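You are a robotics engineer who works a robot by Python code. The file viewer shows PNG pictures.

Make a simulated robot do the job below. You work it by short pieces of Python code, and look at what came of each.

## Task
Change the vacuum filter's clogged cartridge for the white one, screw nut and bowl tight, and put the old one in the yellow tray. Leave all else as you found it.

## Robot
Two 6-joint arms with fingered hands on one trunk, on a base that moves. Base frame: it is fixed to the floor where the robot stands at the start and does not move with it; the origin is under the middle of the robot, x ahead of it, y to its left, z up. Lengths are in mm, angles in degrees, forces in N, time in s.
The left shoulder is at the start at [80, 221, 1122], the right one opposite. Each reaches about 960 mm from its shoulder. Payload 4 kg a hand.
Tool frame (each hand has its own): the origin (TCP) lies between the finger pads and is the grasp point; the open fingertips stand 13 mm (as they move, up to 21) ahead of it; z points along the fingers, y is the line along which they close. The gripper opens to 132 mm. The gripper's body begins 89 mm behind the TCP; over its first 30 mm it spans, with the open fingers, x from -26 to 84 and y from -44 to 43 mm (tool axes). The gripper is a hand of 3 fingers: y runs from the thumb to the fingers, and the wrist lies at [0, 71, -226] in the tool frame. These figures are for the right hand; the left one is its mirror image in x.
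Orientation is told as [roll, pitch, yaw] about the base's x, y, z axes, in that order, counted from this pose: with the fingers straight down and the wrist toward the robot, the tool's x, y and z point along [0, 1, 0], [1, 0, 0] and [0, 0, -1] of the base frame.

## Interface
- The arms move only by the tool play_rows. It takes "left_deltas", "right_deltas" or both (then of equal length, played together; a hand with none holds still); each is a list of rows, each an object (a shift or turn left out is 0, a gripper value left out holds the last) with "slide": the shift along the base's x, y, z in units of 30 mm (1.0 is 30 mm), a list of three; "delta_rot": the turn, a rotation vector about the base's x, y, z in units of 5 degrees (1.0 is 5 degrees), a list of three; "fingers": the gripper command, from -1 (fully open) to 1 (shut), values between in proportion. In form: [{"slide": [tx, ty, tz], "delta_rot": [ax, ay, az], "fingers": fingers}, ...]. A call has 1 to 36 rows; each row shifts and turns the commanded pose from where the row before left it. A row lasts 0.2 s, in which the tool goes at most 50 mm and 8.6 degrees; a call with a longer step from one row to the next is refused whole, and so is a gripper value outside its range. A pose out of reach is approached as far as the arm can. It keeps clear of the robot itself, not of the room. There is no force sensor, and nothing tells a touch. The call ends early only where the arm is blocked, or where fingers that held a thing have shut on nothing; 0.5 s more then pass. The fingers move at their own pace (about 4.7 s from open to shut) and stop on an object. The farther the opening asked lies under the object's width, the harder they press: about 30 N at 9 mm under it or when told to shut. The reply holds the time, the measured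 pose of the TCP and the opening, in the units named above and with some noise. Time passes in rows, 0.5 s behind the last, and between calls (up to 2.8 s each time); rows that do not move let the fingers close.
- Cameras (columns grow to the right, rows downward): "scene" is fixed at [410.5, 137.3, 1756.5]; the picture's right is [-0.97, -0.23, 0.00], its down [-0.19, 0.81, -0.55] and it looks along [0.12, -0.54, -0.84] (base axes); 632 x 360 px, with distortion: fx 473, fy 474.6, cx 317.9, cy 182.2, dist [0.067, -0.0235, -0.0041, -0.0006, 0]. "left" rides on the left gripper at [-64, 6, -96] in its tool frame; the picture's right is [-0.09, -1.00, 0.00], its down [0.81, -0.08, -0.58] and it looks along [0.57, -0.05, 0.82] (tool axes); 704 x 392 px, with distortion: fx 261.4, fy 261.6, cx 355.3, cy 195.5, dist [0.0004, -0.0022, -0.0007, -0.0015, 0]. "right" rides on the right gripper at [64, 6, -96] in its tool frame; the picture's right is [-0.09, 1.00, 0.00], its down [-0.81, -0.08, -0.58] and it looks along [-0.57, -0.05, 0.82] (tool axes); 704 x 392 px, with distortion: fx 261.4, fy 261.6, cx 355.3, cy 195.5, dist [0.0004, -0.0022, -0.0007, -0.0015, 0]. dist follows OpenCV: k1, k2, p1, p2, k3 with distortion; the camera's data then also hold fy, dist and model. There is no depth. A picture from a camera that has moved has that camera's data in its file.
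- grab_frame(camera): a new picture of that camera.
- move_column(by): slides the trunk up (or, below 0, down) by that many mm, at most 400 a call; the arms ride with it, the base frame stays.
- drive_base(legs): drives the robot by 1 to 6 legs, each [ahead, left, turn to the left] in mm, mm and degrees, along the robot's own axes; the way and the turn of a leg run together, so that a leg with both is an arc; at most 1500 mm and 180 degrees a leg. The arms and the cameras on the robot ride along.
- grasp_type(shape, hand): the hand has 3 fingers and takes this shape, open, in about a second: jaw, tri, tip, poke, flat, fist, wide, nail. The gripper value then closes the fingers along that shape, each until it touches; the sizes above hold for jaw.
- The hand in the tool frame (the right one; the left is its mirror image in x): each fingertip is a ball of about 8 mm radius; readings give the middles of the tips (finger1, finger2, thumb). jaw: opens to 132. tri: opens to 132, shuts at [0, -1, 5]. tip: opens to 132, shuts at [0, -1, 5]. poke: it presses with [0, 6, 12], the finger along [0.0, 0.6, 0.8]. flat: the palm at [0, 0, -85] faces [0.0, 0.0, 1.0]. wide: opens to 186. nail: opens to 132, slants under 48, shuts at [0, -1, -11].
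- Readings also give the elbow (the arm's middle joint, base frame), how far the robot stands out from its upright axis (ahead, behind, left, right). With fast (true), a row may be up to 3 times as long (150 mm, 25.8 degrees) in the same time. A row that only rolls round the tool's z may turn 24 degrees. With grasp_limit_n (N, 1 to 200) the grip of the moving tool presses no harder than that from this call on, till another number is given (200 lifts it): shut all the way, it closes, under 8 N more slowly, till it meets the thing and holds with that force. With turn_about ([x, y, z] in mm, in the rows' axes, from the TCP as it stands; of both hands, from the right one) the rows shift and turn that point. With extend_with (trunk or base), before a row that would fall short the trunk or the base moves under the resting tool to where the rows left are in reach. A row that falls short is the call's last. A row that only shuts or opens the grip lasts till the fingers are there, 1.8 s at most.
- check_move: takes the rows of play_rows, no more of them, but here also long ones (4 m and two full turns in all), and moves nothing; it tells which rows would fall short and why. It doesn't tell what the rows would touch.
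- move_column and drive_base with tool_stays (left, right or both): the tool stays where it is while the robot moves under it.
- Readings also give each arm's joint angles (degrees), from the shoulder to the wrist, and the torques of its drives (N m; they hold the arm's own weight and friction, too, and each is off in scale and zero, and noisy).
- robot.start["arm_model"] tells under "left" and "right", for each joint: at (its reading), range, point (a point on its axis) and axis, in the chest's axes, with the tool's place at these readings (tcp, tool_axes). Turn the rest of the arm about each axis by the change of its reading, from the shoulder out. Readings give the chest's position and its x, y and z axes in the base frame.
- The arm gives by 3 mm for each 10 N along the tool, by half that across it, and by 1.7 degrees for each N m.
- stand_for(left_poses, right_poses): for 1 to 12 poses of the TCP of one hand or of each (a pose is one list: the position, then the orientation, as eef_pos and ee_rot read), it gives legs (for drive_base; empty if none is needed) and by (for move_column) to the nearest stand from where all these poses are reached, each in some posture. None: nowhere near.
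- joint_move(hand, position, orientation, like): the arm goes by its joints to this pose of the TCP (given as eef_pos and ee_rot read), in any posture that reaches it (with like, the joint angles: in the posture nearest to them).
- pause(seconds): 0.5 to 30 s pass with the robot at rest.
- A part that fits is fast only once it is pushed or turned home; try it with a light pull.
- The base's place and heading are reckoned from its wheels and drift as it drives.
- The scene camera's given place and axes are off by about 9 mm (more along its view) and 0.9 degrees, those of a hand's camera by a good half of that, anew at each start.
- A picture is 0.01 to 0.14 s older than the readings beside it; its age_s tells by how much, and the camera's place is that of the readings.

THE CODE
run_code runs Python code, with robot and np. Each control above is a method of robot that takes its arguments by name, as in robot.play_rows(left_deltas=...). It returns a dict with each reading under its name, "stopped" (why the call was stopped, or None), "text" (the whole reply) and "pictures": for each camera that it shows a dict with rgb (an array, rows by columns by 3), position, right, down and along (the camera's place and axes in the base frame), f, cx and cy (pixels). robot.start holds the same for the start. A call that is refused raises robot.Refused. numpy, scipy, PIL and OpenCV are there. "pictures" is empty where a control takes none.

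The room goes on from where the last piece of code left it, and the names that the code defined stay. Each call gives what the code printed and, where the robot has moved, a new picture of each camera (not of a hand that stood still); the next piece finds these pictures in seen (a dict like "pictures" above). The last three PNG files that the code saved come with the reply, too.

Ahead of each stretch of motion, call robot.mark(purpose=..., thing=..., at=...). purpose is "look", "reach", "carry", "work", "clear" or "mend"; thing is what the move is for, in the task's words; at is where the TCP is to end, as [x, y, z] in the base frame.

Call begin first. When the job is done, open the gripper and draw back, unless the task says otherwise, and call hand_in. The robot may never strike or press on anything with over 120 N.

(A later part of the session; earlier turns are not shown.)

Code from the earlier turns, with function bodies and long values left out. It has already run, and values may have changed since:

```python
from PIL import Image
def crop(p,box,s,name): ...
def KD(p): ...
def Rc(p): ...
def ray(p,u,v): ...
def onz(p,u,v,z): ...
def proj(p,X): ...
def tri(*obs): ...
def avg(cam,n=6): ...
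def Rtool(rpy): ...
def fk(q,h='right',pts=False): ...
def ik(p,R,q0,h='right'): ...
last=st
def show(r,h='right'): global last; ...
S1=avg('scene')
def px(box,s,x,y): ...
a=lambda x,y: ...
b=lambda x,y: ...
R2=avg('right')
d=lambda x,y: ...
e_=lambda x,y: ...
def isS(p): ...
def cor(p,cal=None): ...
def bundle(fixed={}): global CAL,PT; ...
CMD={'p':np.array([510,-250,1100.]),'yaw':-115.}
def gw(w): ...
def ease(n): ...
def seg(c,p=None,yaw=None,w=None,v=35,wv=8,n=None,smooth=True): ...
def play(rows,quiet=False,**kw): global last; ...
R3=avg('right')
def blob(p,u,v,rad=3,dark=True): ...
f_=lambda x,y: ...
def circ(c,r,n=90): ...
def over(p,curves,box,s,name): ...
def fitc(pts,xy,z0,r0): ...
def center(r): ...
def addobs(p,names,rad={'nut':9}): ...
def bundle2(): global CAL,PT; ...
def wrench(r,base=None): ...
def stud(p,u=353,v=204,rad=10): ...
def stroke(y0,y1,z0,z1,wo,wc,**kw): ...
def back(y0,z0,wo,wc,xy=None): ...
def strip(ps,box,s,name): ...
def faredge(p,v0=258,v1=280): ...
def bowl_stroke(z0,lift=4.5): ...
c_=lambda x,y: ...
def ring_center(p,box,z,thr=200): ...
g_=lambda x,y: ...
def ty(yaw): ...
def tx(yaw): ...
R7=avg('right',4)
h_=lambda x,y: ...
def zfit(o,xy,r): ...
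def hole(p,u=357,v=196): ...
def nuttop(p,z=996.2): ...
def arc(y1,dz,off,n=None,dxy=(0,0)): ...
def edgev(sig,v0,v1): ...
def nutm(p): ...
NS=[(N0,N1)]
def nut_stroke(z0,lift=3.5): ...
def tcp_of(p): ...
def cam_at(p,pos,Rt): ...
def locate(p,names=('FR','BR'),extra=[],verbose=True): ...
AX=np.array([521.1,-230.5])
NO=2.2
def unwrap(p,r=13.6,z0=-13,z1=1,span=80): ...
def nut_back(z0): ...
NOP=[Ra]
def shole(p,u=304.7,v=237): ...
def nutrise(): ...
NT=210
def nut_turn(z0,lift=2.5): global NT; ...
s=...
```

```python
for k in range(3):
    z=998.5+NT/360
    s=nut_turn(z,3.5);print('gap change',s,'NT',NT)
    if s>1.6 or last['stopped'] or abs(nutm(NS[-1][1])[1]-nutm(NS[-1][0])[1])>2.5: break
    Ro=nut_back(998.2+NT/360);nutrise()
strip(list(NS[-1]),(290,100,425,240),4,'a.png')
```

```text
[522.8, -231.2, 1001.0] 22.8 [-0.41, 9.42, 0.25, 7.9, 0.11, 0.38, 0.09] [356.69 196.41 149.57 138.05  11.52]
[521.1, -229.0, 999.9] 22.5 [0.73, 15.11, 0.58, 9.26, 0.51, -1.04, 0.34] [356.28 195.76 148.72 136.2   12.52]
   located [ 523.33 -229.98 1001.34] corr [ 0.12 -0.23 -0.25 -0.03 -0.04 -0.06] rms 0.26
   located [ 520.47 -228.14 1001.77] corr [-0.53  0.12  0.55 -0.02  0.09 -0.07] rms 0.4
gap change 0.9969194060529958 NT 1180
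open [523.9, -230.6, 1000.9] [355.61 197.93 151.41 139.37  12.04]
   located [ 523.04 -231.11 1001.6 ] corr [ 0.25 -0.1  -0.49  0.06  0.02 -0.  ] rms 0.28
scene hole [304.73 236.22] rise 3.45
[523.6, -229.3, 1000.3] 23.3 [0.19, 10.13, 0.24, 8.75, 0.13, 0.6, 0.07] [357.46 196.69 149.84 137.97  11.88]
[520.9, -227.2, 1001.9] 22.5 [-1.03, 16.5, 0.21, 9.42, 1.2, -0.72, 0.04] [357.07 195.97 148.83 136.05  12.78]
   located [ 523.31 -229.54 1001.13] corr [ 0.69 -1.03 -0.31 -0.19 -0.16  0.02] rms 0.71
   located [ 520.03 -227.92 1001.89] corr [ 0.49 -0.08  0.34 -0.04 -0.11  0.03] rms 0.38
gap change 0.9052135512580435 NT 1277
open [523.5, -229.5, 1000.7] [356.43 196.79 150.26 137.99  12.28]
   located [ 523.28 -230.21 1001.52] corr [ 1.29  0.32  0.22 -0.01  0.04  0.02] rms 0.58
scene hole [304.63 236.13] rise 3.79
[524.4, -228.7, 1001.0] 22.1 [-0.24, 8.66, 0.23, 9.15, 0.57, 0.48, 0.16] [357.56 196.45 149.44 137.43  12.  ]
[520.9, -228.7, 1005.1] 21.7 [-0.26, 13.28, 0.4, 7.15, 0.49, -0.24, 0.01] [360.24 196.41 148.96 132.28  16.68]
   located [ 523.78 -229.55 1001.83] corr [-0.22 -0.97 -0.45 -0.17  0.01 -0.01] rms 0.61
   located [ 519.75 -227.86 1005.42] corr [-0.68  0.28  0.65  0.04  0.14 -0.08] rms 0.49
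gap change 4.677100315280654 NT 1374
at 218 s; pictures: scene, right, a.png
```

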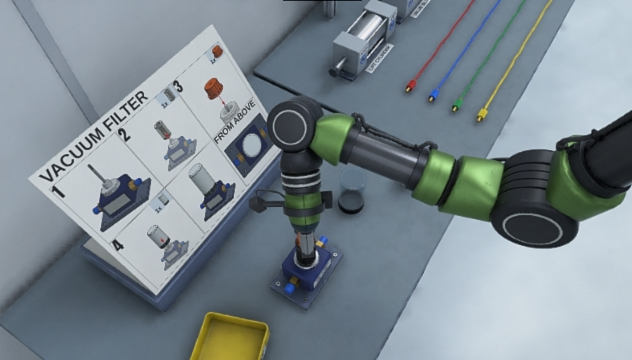

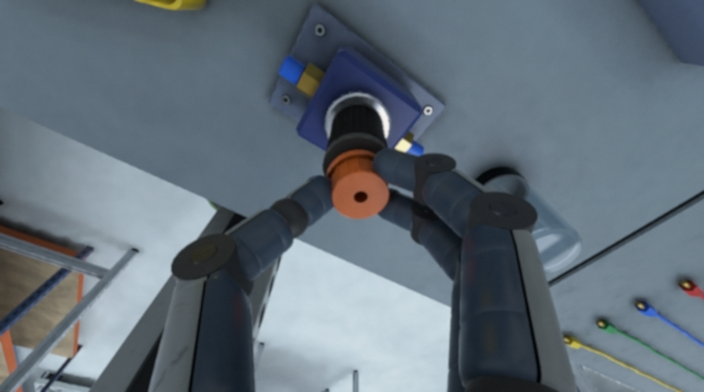

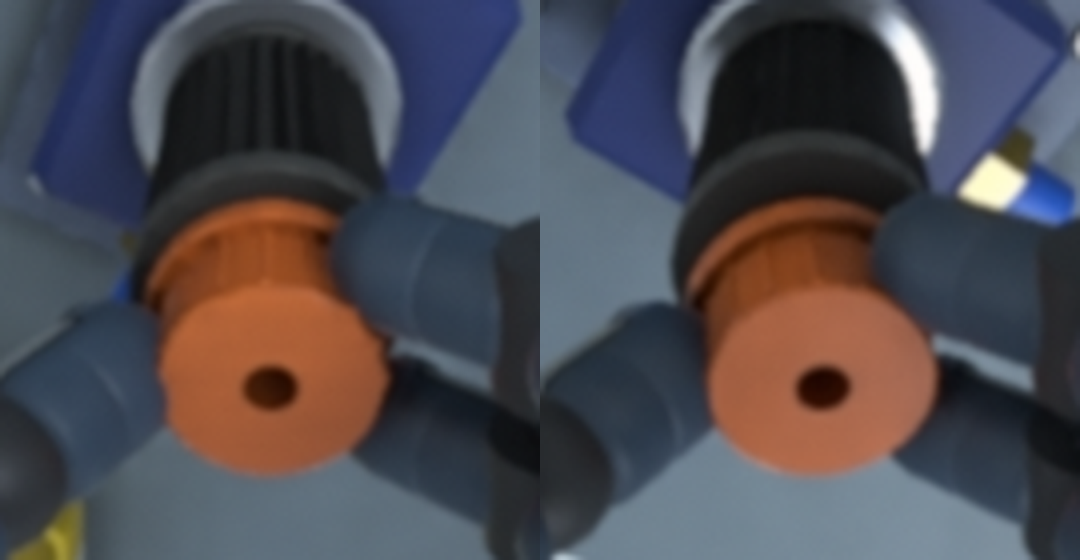

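```python
NUTP=np.array([390,-245.])
robot.mark(purpose='carry',thing='nut',at=[*NUTP,867])
CMD['p']=np.array([520.2,-228.2,1005.3]);CMD['yaw']=-70.
rows=seg(CMD,[520.2,-228.2,1030],-84,n=3)+seg(CMD,[440,-238,1025],-112,n=4,smooth=False)+seg(CMD,[395,-244,970],-134,n=3,smooth=False)+seg(CMD,[*NUTP,878],-140,n=5)
print(robot.check_move(right_deltas=rows)['text'])
r=play(rows);Rb=avg('right',4);Sn=avg('scene',6)
crop(Rb,(290,100,425,240),6,'a.png');crop(Sn,(275,205,400,295),8,'b.png')
```

```text
every row is in reach
right fingertips at the last pose, as now bent (base frame): [[384.0, -266.0, 872.0], [369.0, -247.0, 872.0], [403.0, -235.0, 875.0]]
t 221.8 stop None [391.2, -244.8, 878.6] [0.0, -0.2, -140.9] w 21.6
   tips [[12.0, 16.3, 4.2], [-11.9, 17.3, 4.2], [-0.5, -16.4, 2.7]] q [14.8, -15.5, 0.0, 94.6, 37.1, -59.0, 112.2] 
   tq [-0.5, 4.34, 0.57, 7.32, 0.42, 0.24, 0.06] chest [0.9, -0.5, 1577.0]
   cmd {'p': array([ 390., -245.,  878.]), 'yaw': -140}
at 222 s; pictures: scene, right, a.png, b.png
```

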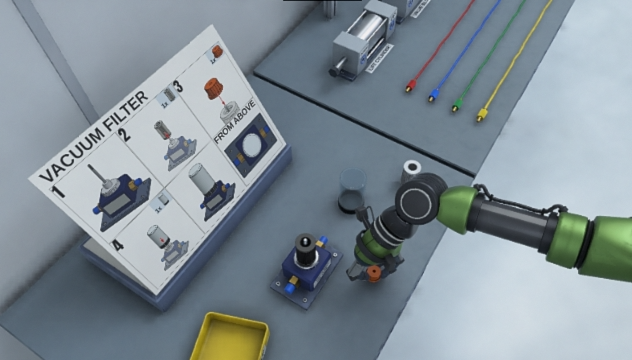

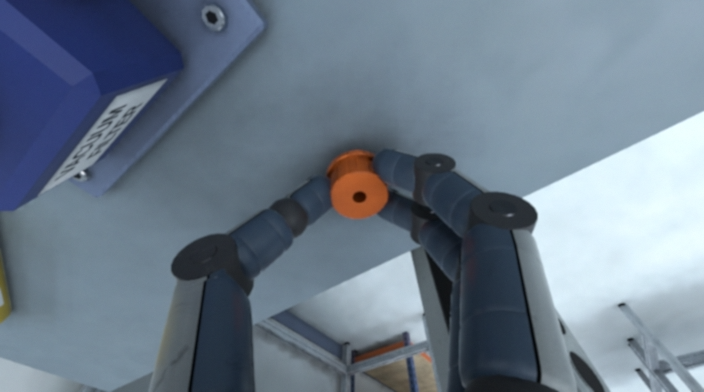

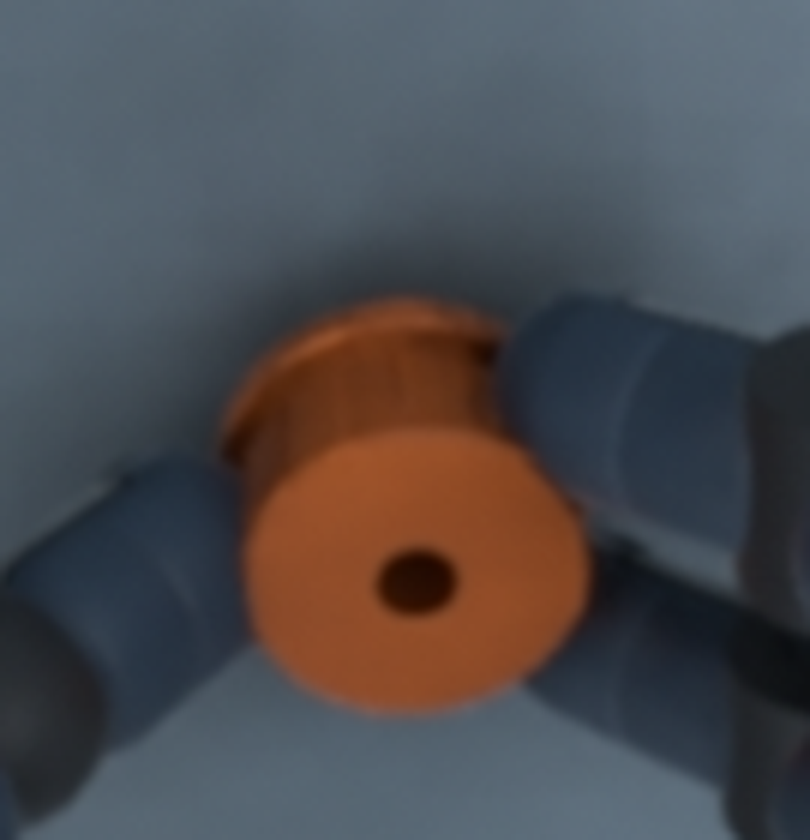

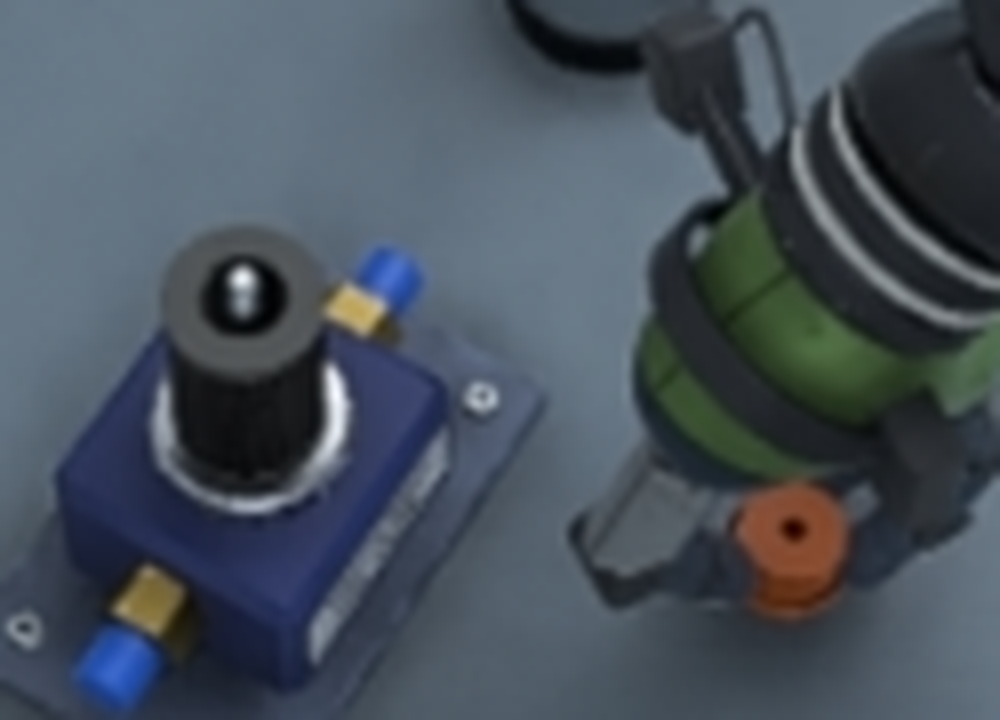

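```python
Nair=Rb
r=play(seg(CMD,[*NUTP,863.5],n=3));Rb=avg('right',4);strip([Nair,Rb],(290,100,425,240),4,'a.png')
```

```text
t 222.8 stop None [389.9, -245.6, 864.4] [0.0, -0.2, -140.9] w 21.7
   tips [[12.0, 16.3, 4.2], [-11.9, 17.3, 4.2], [-0.5, -16.4, 2.7]] q [14.9, -14.7, 0.0, 91.7, 37.9, -57.3, 110.6] 
   tq [-0.3, 3.14, 0.33, 5.9, 0.25, 0.24, 0.02] chest [0.2, -0.1, 1577.0]
   cmd {'p': array([ 390. , -245. ,  863.5]), 'yaw': -140}
at 223 s; pictures: scene, right, a.png
```

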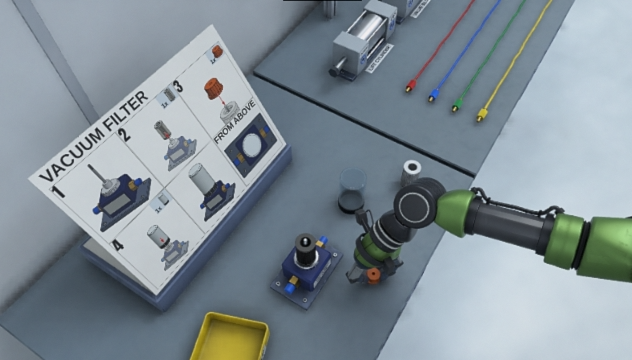

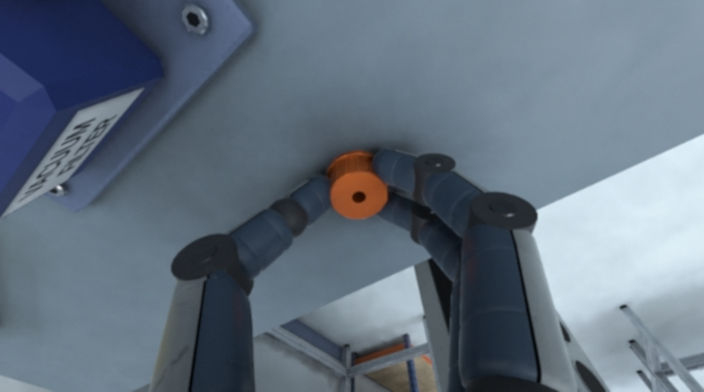

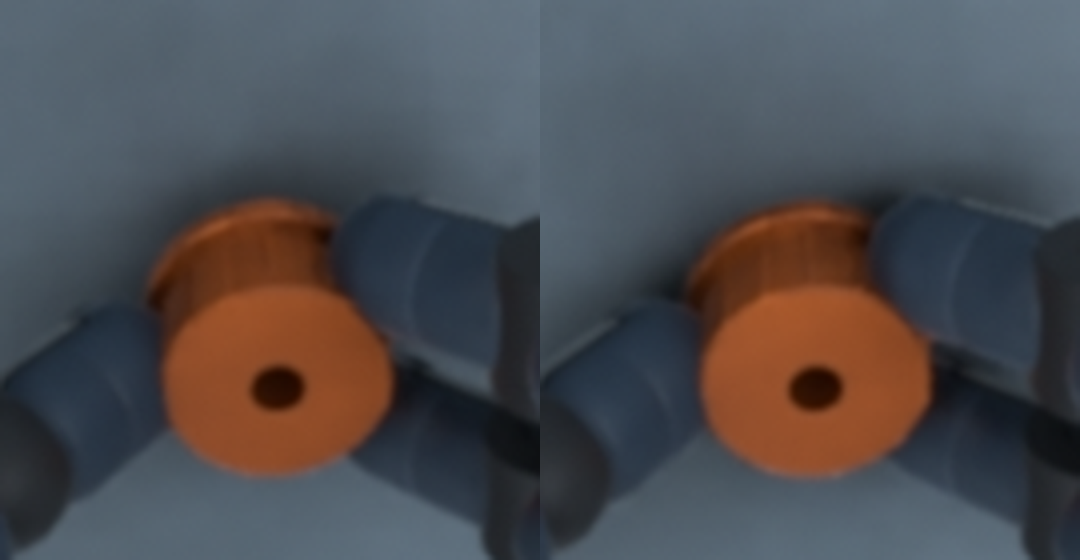

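```python
CMD['p']=np.array([390.3,-245.3,864.]);CMD['yaw']=-140.7
robot.mark(purpose='clear',thing='nut',at=[*NUTP,895])
r=play([{'fingers':gw(40)}]+seg(CMD,[390.3,-245.3,895],n=2));Nup=avg('right',4);crop(Nup,(290,100,425,240),5,'a.png')
CMD['p']=(CMD['p']+np.array(r['right_eef_pos']))/2
CO=1.0
robot.mark(purpose='reach',thing='clogged cartridge',at=[*AX,970])
r=play(seg(CMD,[405,-243,990],-140,w=56,n=3,smooth=False)+seg(CMD,[445,-239,1018],n=2)+seg(CMD,[*(AX-CO*ty(-140)),1015],n=3));C0=avg('right',4);crop(C0,(280,70,435,240),5,'b.png')
pos,q_=locate(C0,('FR','BR','BL'))
```

```text
t 224.8 stop None [391.0, -245.6, 894.0] [0.0, -0.2, -140.8] w 38.3
   tips [[12.0, 26.5, 5.8], [-12.2, 27.1, 5.6], [-0.6, -30.0, 3.2]] q [14.9, -16.1, 0.0, 97.9, 36.2, -61.2, 114.0] 
   tq [-0.24, 3.89, 0.24, 7.64, 0.46, 0.14, 0.14] chest [0.6, 0.4, 1576.9]
   cmd {'p': array([ 390.3, -245.3,  895. ]), 'yaw': -140.7}
t 227.2 stop None [523.0, -228.3, 1014.7] [0.0, -0.2, -140.5] w 55.5
   tips [[11.4, 35.7, 5.2], [-11.9, 36.0, 4.8], [-0.1, -37.0, 4.2]] q [7.7, 1.8, 0.0, 100.6, 29.1, -75.0, 132.0] 
   tq [-0.05, 9.37, 0.38, 7.79, 0.48, 0.38, 0.05] chest [0.8, 0.3, 1576.9]
   cmd {'p': array([ 521.87, -229.86, 1015.  ]), 'yaw': -140}
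   located [ 521.84 -228.55 1014.33] corr [ 0.97  0.07 -0.65  0.   -0.18 -0.03] rms 0.6
at 227 s; pictures: scene, right, a.png, b.png
```

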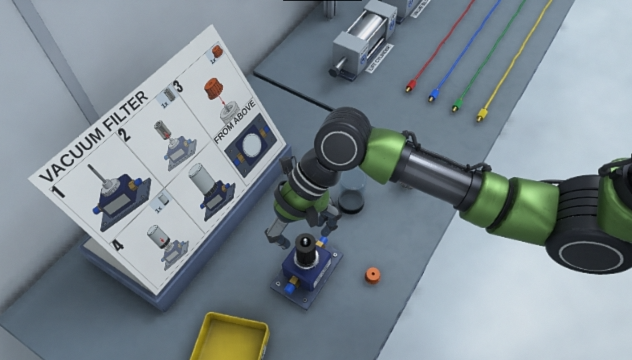

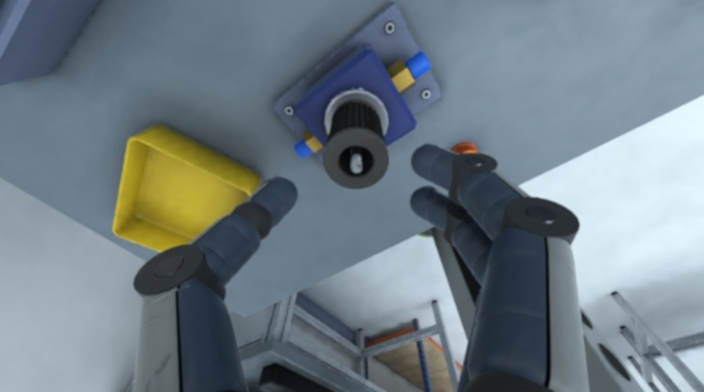

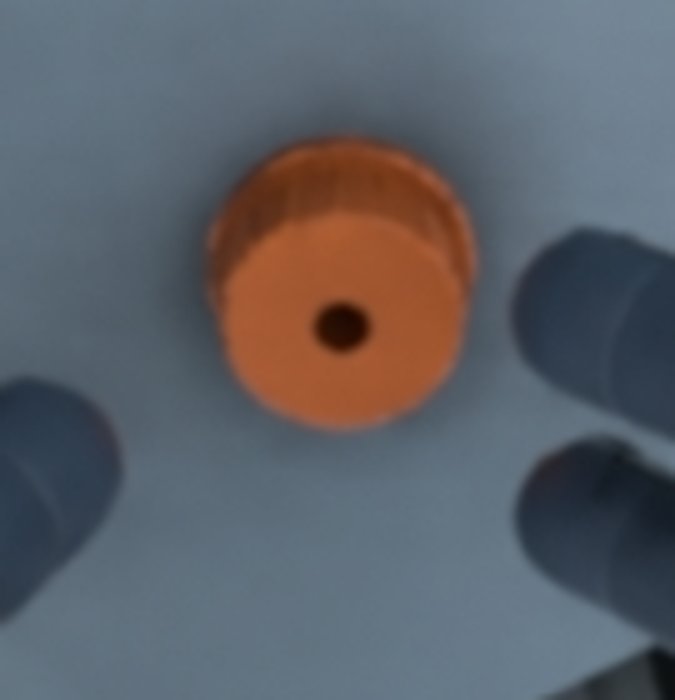

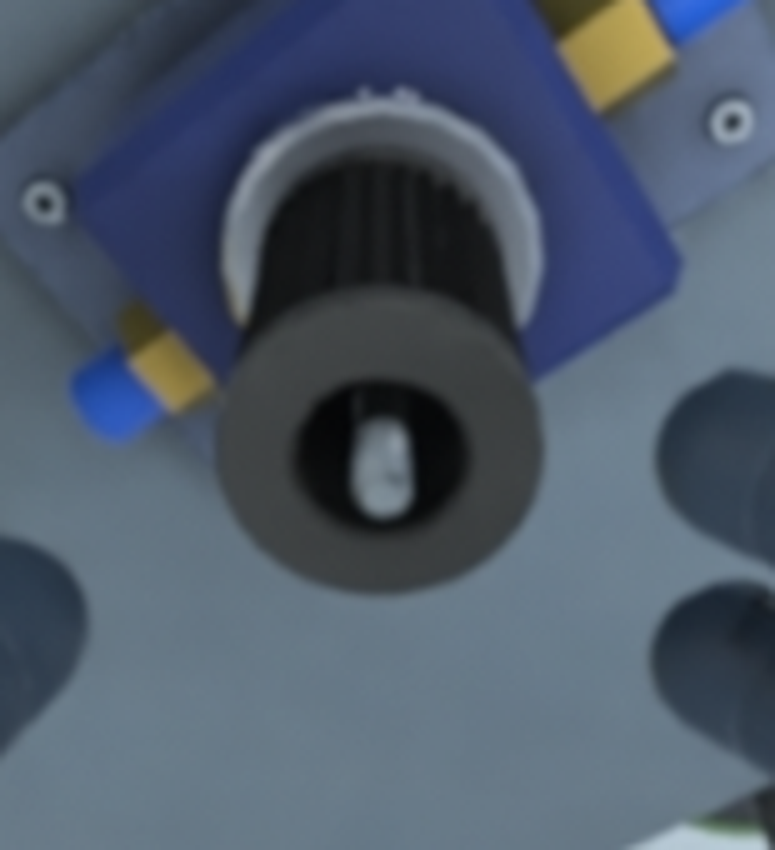

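```python
CMD['p']=pos.copy();CMD['yaw']=-140.5
def onaxis(q,u,v):
    o,dv=ray(cor(q),u,v);t=np.dot(AX-o[:2],dv[:2])/np.dot(dv[:2],dv[:2]);return o+t*dv
print('stud tip',onaxis(q_,*px((280,70),5,384,495)),'cart top',onaxis(q_,*px((280,70),5,381,457)))
print('scene stud',onaxis(Sn,*px((275,205),8,241,276)),'cart',onaxis(Sn,*px((275,205),8,244,295)))
print('tray corners',tri((cor(S1),268,325),(cor(R2),231,108),(cor(R7),311,203)),tri((cor(S1),209,314),(cor(R2),129,18),(cor(C0),130,139),(cor(R7),207,210)),tri((cor(R2),60,94),(cor(C0),114,233)),tri((cor(R2),150,168),(cor(R7),306,292),(cor(R3),305,278)))
print('nut',onz(cor(Nup),*hole(Nup,358,165),865))
```

```text
stud tip [ 520.72 -230.75  988.  ] cart top [ 521.02 -230.56  979.2 ]
scene stud [ 521.38 -230.42  989.02] cart [ 520.99 -230.53  979.58]
tray corners (array([ 562.73, -102.07,  866.11]), [2.2, 2.0, 3.0]) (array([675.52, -93.15, 887.57]), [2.3, 3.0, 0.6, 1.7]) (array([673.66,  44.93, 888.45]), [0.0, 0.0]) (array([560.05,  38.84, 891.95]), [0.6, 0.7, 1.0])
nut [ 388.55 -246.34  865.  ]
at 227 s; pictures: none, as the robot has not moved
```

```python
r=play(seg(CMD,[*(AX-CO*ty(-140.5)),969],n=4)+[{'fingers':gw(24)},{}],grasp_limit_n=12);center(r);C1=avg('right',4);crop(C1,(280,90,435,270),5,'a.png')
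pos,q_=locate(C1,('FR','BR','BL'))
c0=dict(CMD);rows=seg(c0,[*c0['p'][:2],1055],n=6)+seg(c0,[600,-80,1030],-125,n=5,smooth=False)+seg(c0,[617,-35,970],-120,n=2)+seg(c0,[617,-35,899],n=5)
print(robot.check_move(right_deltas=rows)['text'])
```

```text
t 229.9 stop None [522.7, -231.9, 968.1] [0.0, -0.2, -140.5] w 33.8
   tips [[12.5, 22.4, 4.2], [-12.4, 24.5, 4.5], [0.2, -23.6, 2.5]] q [8.0, 1.5, 0.0, 93.3, 30.5, -68.6, 127.8] 
   tq [-0.27, 9.53, 0.6, 7.66, 0.55, 0.22, 0.08] chest [0.9, -0.1, 1577.6]
   cmd {'p': array([ 521.87, -229.86,  969.  ]), 'yaw': -140.5}
   centre tool [-1.79  1.58] R 17.3 world [ 520.33 -231.53  963.11]
   located [ 521.89 -230.61  968.65] corr [-0.11  0.08  0.12  0.    0.04  0.  ] rms 0.16
every row is in reach
right fingertips at the last pose, as now bent (base frame): [[616.0, -62.0, 894.0], [594.0, -50.0, 894.0], [629.0, -15.0, 896.0]]
at 230 s; pictures: scene, right, a.png
```

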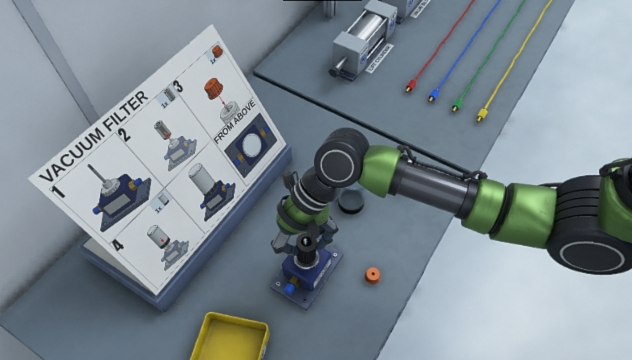

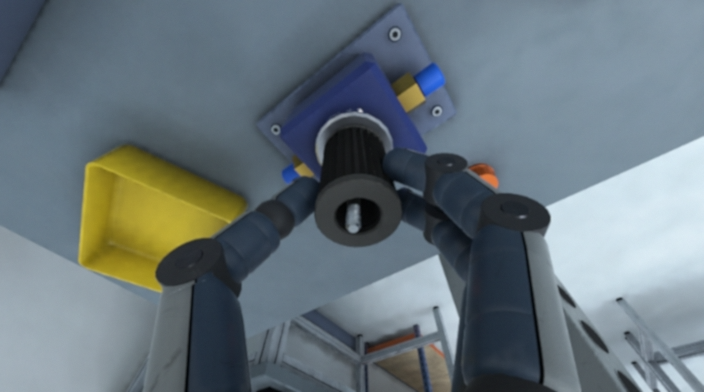

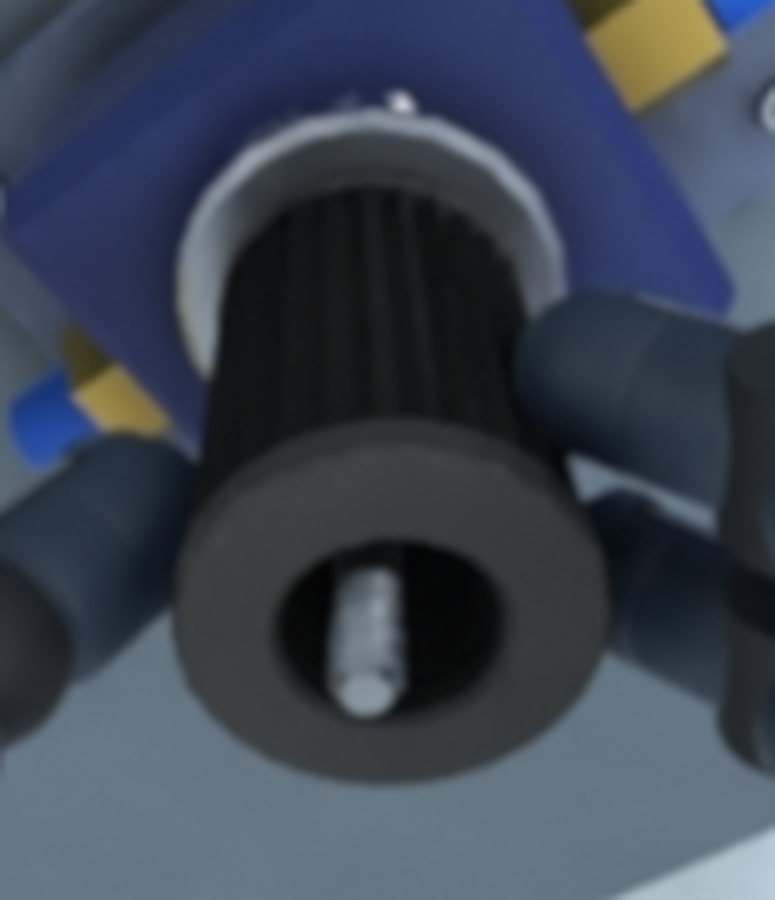

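```python
print('stud tip',onaxis(q_,*px((280,90),5,366,694)))
robot.mark(purpose='carry',thing='clogged cartridge',at=[617,-35,900])
CMD['p']=pos.copy()
rows=seg(CMD,[*(AX-2*ty(-140.5)),975],n=1)+seg(CMD,[*(AX-2*ty(-140.5)),1055],n=5)+seg(CMD,[600,-80,1035],-125,n=5,smooth=False)+seg(CMD,[617,-35,970],-120,n=2)+seg(CMD,[617,-35,908],n=3,smooth=False)+seg(CMD,[617,-35,899],n=2)
r=play(rows);C2=avg('right',4);S3=avg('scene',6);crop(C2,(200,20,520,300),3,'a.png');crop(S3,(180,205,400,360),5,'b.png')
```

```text
stud tip [ 520.94 -230.61  988.1 ]
t 233.9 stop None [618.6, -33.6, 900.7] [-0.2, 0.0, -119.8] w 32.2
   tips [[11.7, 21.5, 3.7], [-12.0, 22.6, 4.5], [0.1, -23.8, 3.7]] q [-13.9, 26.2, 0.0, 47.8, 37.2, -50.3, 115.7] 
   tq [-0.07, 15.27, 0.29, 5.59, 0.31, 0.14, 0.02] chest [1.2, 0.4, 1577.6]
   cmd {'p': array([617., -35., 899.]), 'yaw': -120}
at 234 s; pictures: scene, right, a.png, b.png
```

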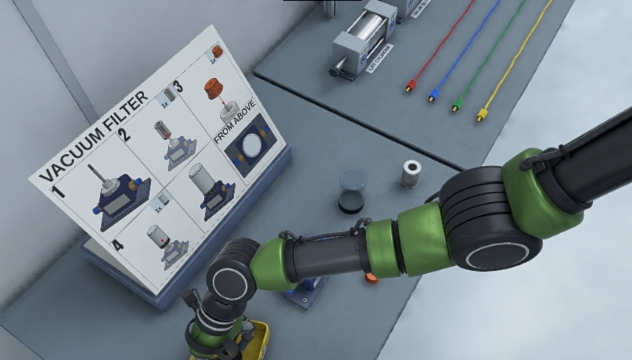

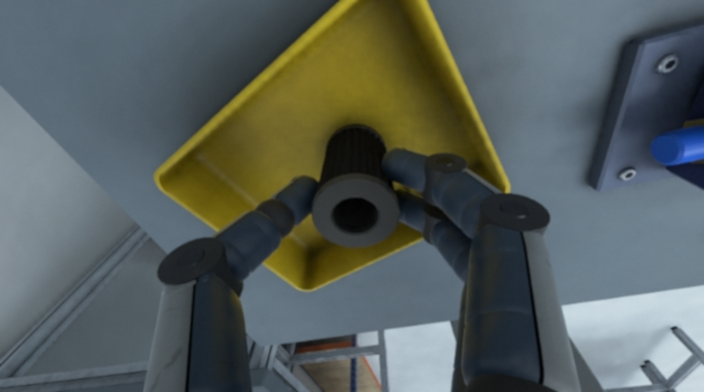

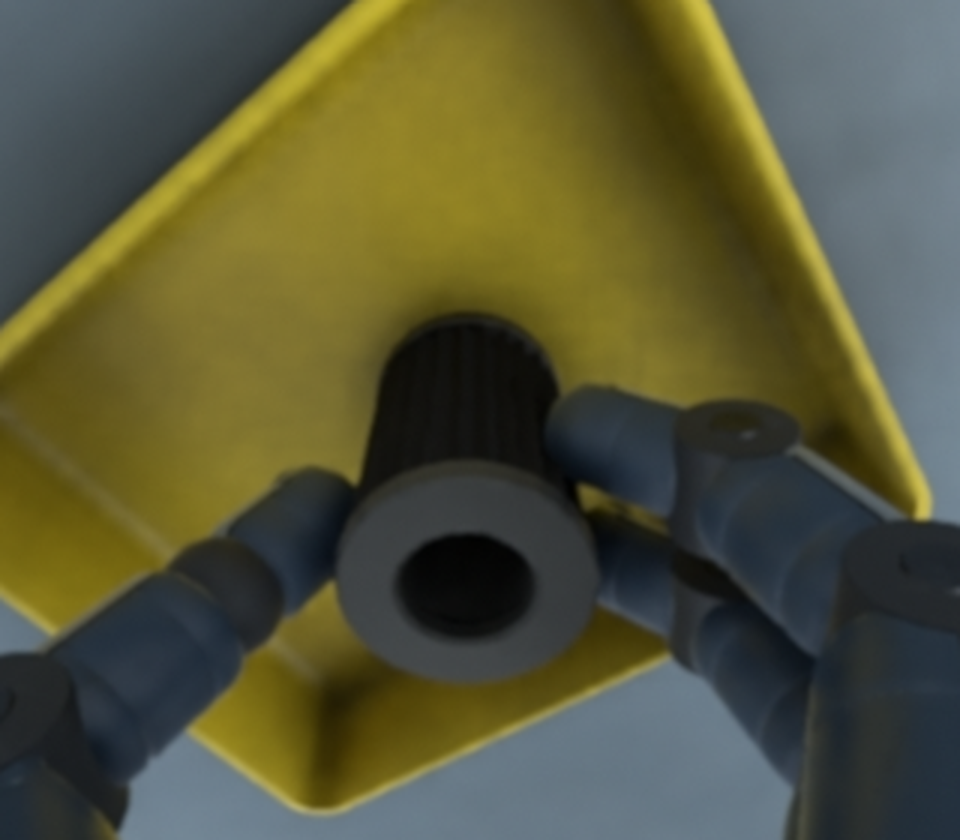

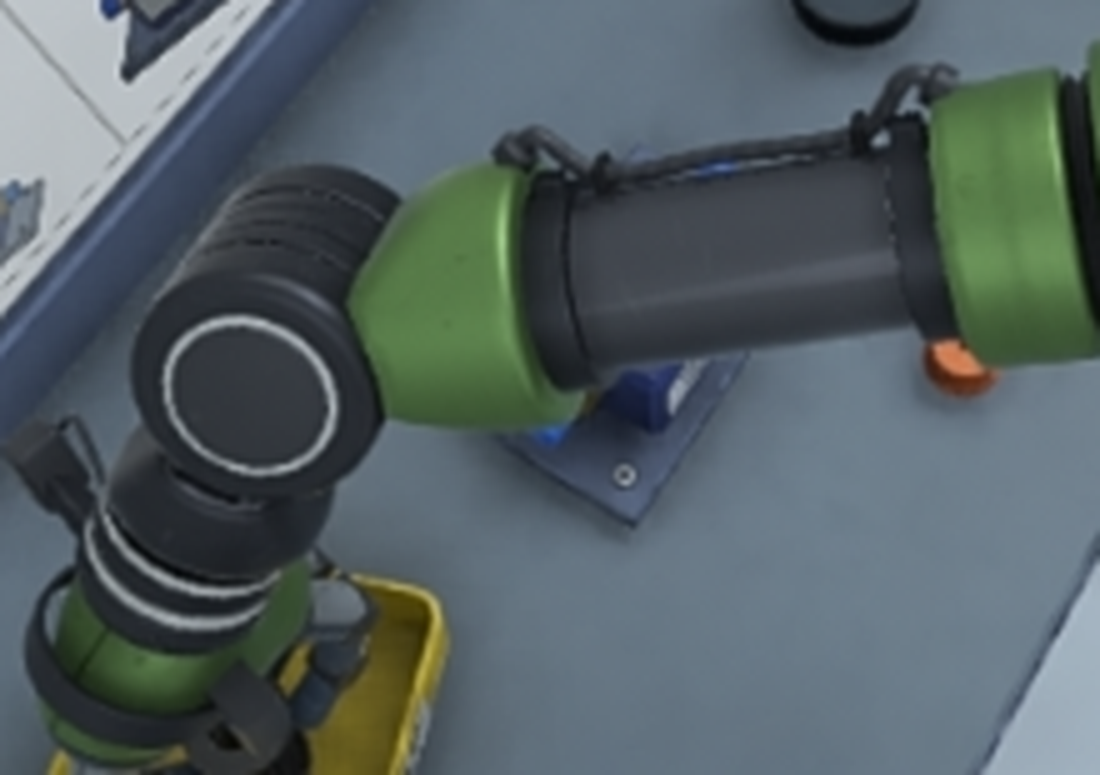

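```python
CMD['p']=np.array([617.8,-34.3,899.5])
robot.mark(purpose='clear',thing='clogged cartridge',at=[618,-34,950])
r=play([{'fingers':gw(56)}]+seg(CMD,[617.8,-34.3,950],n=3));C3=avg('right',3);crop(C3,(200,20,520,300),3,'a.png')
CMD['p']=(CMD['p']+np.array(r['right_eef_pos']))/2
W=PT['white'][:2];CO=2.0
robot.mark(purpose='reach',thing='white cartridge',at=[*W,898])
rows=seg(CMD,[585,-85,1025],-123,n=3)+seg(CMD,[420,-365,1025],-137,n=7,smooth=False)+seg(CMD,[355,-475,985],-140,n=3,smooth=False)+seg(CMD,[*(W-CO*ty(-140)),945],n=2)
r=play(rows);W0=avg('right',4);S3=avg('scene',6);crop(S3,(270,215,350,300),11,'b.png')
o=ring_center(W0,(305,110,405,210),908.8,175)
```

```text
t 236.0 stop None [617.0, -33.4, 949.5] [-0.2, 0.1, -119.8] w 55.7
   tips [[12.2, 35.4, 4.9], [-11.5, 34.6, 4.8], [-0.2, -37.2, 4.0]] q [-13.9, 22.6, 0.0, 61.8, 33.0, -58.9, 123.0] 
   tq [-0.78, 16.37, 0.33, 7.72, 0.44, 0.22, 0.02] chest [2.8, 0.2, 1579.0]
   cmd {'p': array([617.8, -34.3, 950. ]), 'yaw': -120}
t 239.6 stop None [346.1, -492.6, 944.6] [0.0, -0.2, -139.7] w 55.7
   tips [[12.2, 35.4, 4.9], [-11.5, 34.6, 4.8], [-0.2, -37.2, 4.0]] q [56.3, 0.0, 0.0, 91.0, 39.7, -95.0, 85.5] 
   tq [-0.52, 8.71, 0.63, 7.43, 0.53, 0.0, -0.04] chest [0.4, -0.8, 1577.4]
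   cmd {'p': array([ 345.47, -490.44,  945.  ]), 'yaw': -140}
  ring [ 343.93 -492.67   15.21] 2.96
  ring [ 354.84 -481.26    1.29] 0.38
at 240 s; pictures: scene, right, a.png, b.png
```

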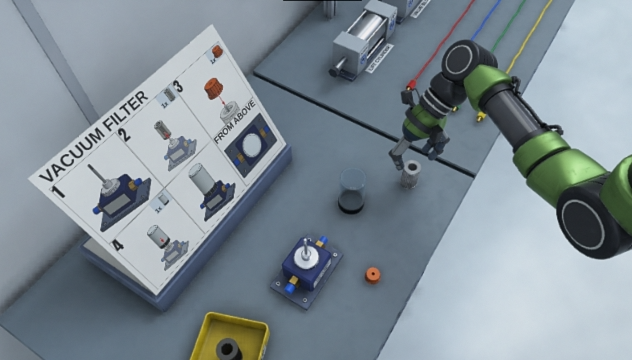

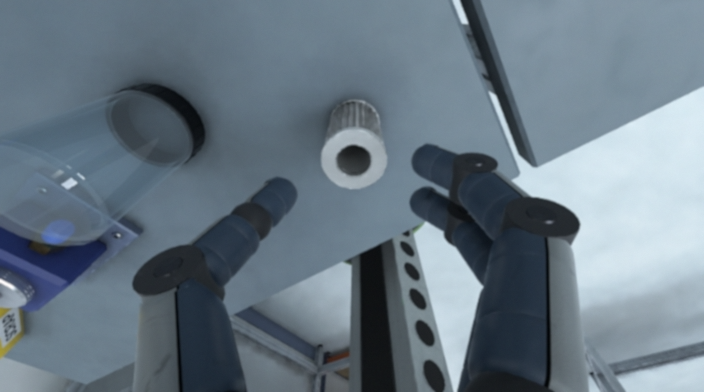

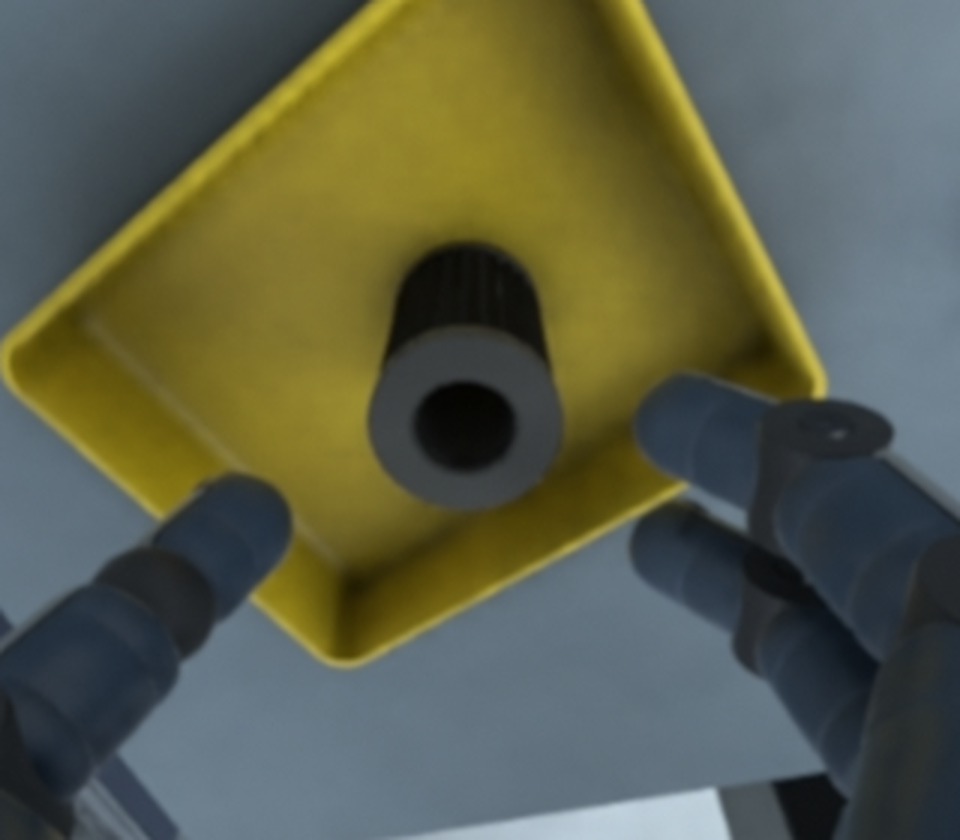

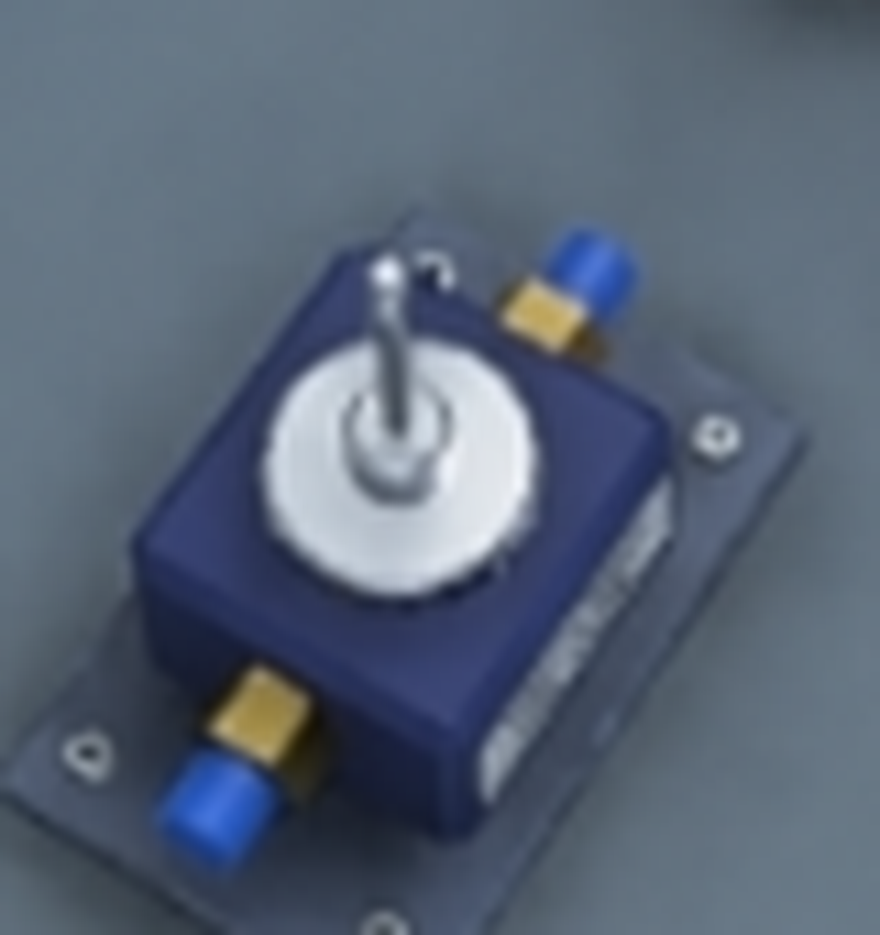

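```python
o=ring_center(W0,(310,122,398,200),908.8,152)
tp,Rt=tcp_of(W0);hc=np.array(blob(W0,353,160,19)[1:]);Wc=onz(cor(W0),*hc,908.8);print(tp,hc,Wc,Wc-tp)
Wc=np.mean([o[0][:2],o[1][:2]],0) if abs(o[0][2]-19)<1 and abs(o[1][2]-10)<1 else Wc[:2]
CMD['p']=np.array([tp[0],tp[1],(tp[2]+944.6+945)/3]);print(Wc)
r=play(seg(CMD,[*(Wc-1.6*ty(-140)),897.5],n=4,w=48)+[{'fingers':gw(24)},{}]);center(r);W1=avg('right',4)
strip([C1,W1],(280,100,435,270),4,'a.png')
```

```text
ring [ 343.68 -492.98   18.93] 0.31
  ring [ 343.75 -492.7    10.49] 0.17
[ 343.8  -491.93  945.25] [353.89 158.66] [ 344.26 -493.98  908.8 ] [  0.46  -2.05 -36.45]
[ 343.71 -492.84]
t 242.0 stop None [346.3, -491.5, 897.9] [0.0, -0.2, -139.7] w 32.5
   tips [[11.3, 24.2, 4.7], [-12.1, 23.7, 5.0], [-0.1, -24.1, 2.7]] q [56.0, 1.2, 0.0, 81.9, 39.5, -88.6, 80.7] 
   tq [0.15, 9.08, 0.65, 7.26, 0.62, -0.14, 0.04] chest [0.4, -0.8, 1577.4]
   cmd {'p': array([ 344.94, -491.81,  897.5 ]), 'yaw': -140}
   centre tool [0.08 1.35] R 17.5 world [ 345.31 -492.45  892.9 ]
at 242 s; pictures: scene, right, a.png
```

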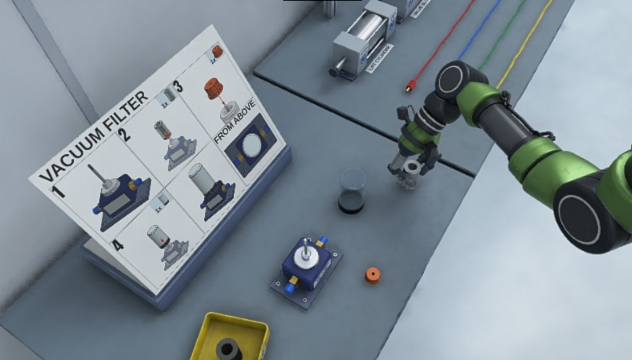

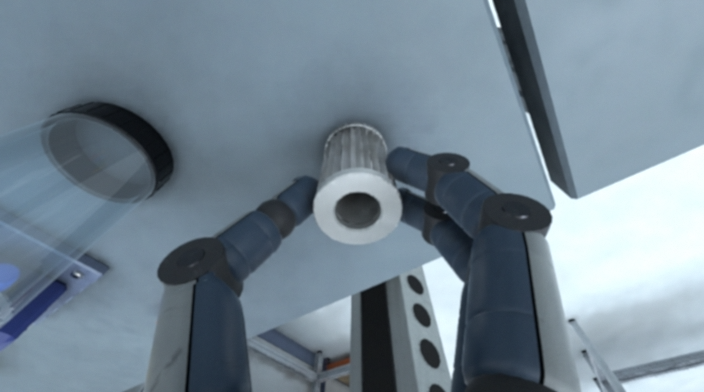

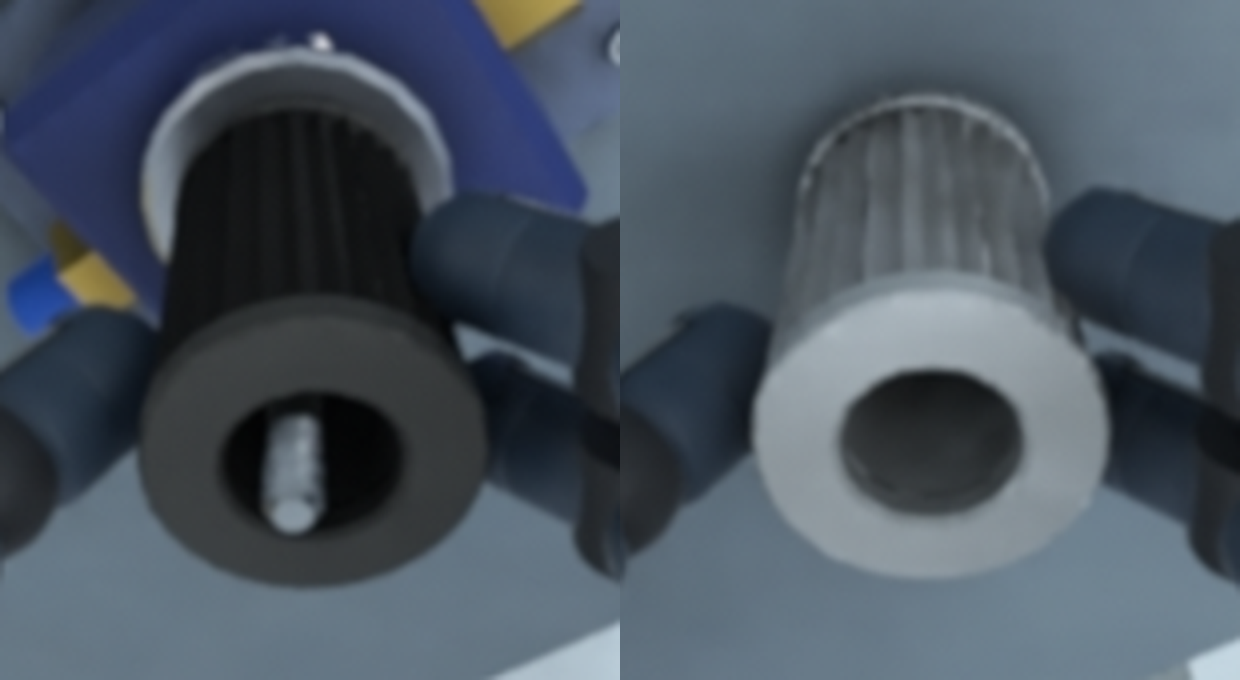

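```python
robot.mark(purpose='carry',thing='white cartridge',at=[*AX,968])
CO=1.8
rows=seg(CMD,[*CMD['p'][:2],915],n=1)+seg(CMD,[355,-475,1005],n=3,smooth=False)+seg(CMD,[400,-408,1050],n=3,smooth=False)+seg(CMD,[505,-255,1052],n=5,smooth=False)+seg(CMD,[*(AX-CO*ty(-140)),1048],n=2)
r=play(rows);W2=avg('right',4);pos,q_=locate(W2,('FR','BR','BL'))
strip([W1,W2],(280,70,435,270),4,'a.png');S4=avg('scene',6);crop(S4,(270,190,350,290),10,'b.png')
```

```text
t 246.1 stop None [523.4, -230.0, 1048.8] [0.0, -0.2, -139.7] w 32.5
   tips [[12.4, 21.7, 4.3], [-12.1, 23.7, 5.0], [-0.1, -24.1, 2.7]] q [8.0, 2.7, 0.0, 105.3, 29.0, -80.3, 133.9] 
   tq [0.41, 9.52, 0.13, 8.02, 0.54, 0.34, 0.01] chest [0.8, 0.3, 1577.7]
   cmd {'p': array([ 522.48, -229.34, 1048.  ]), 'yaw': -140}
   located [ 522.22 -229.55 1048.41] corr [ 0.45 -0.13 -1.01 -0.06 -0.09 -0.06] rms 0.59
at 246 s; pictures: scene, right, a.png, b.png
```

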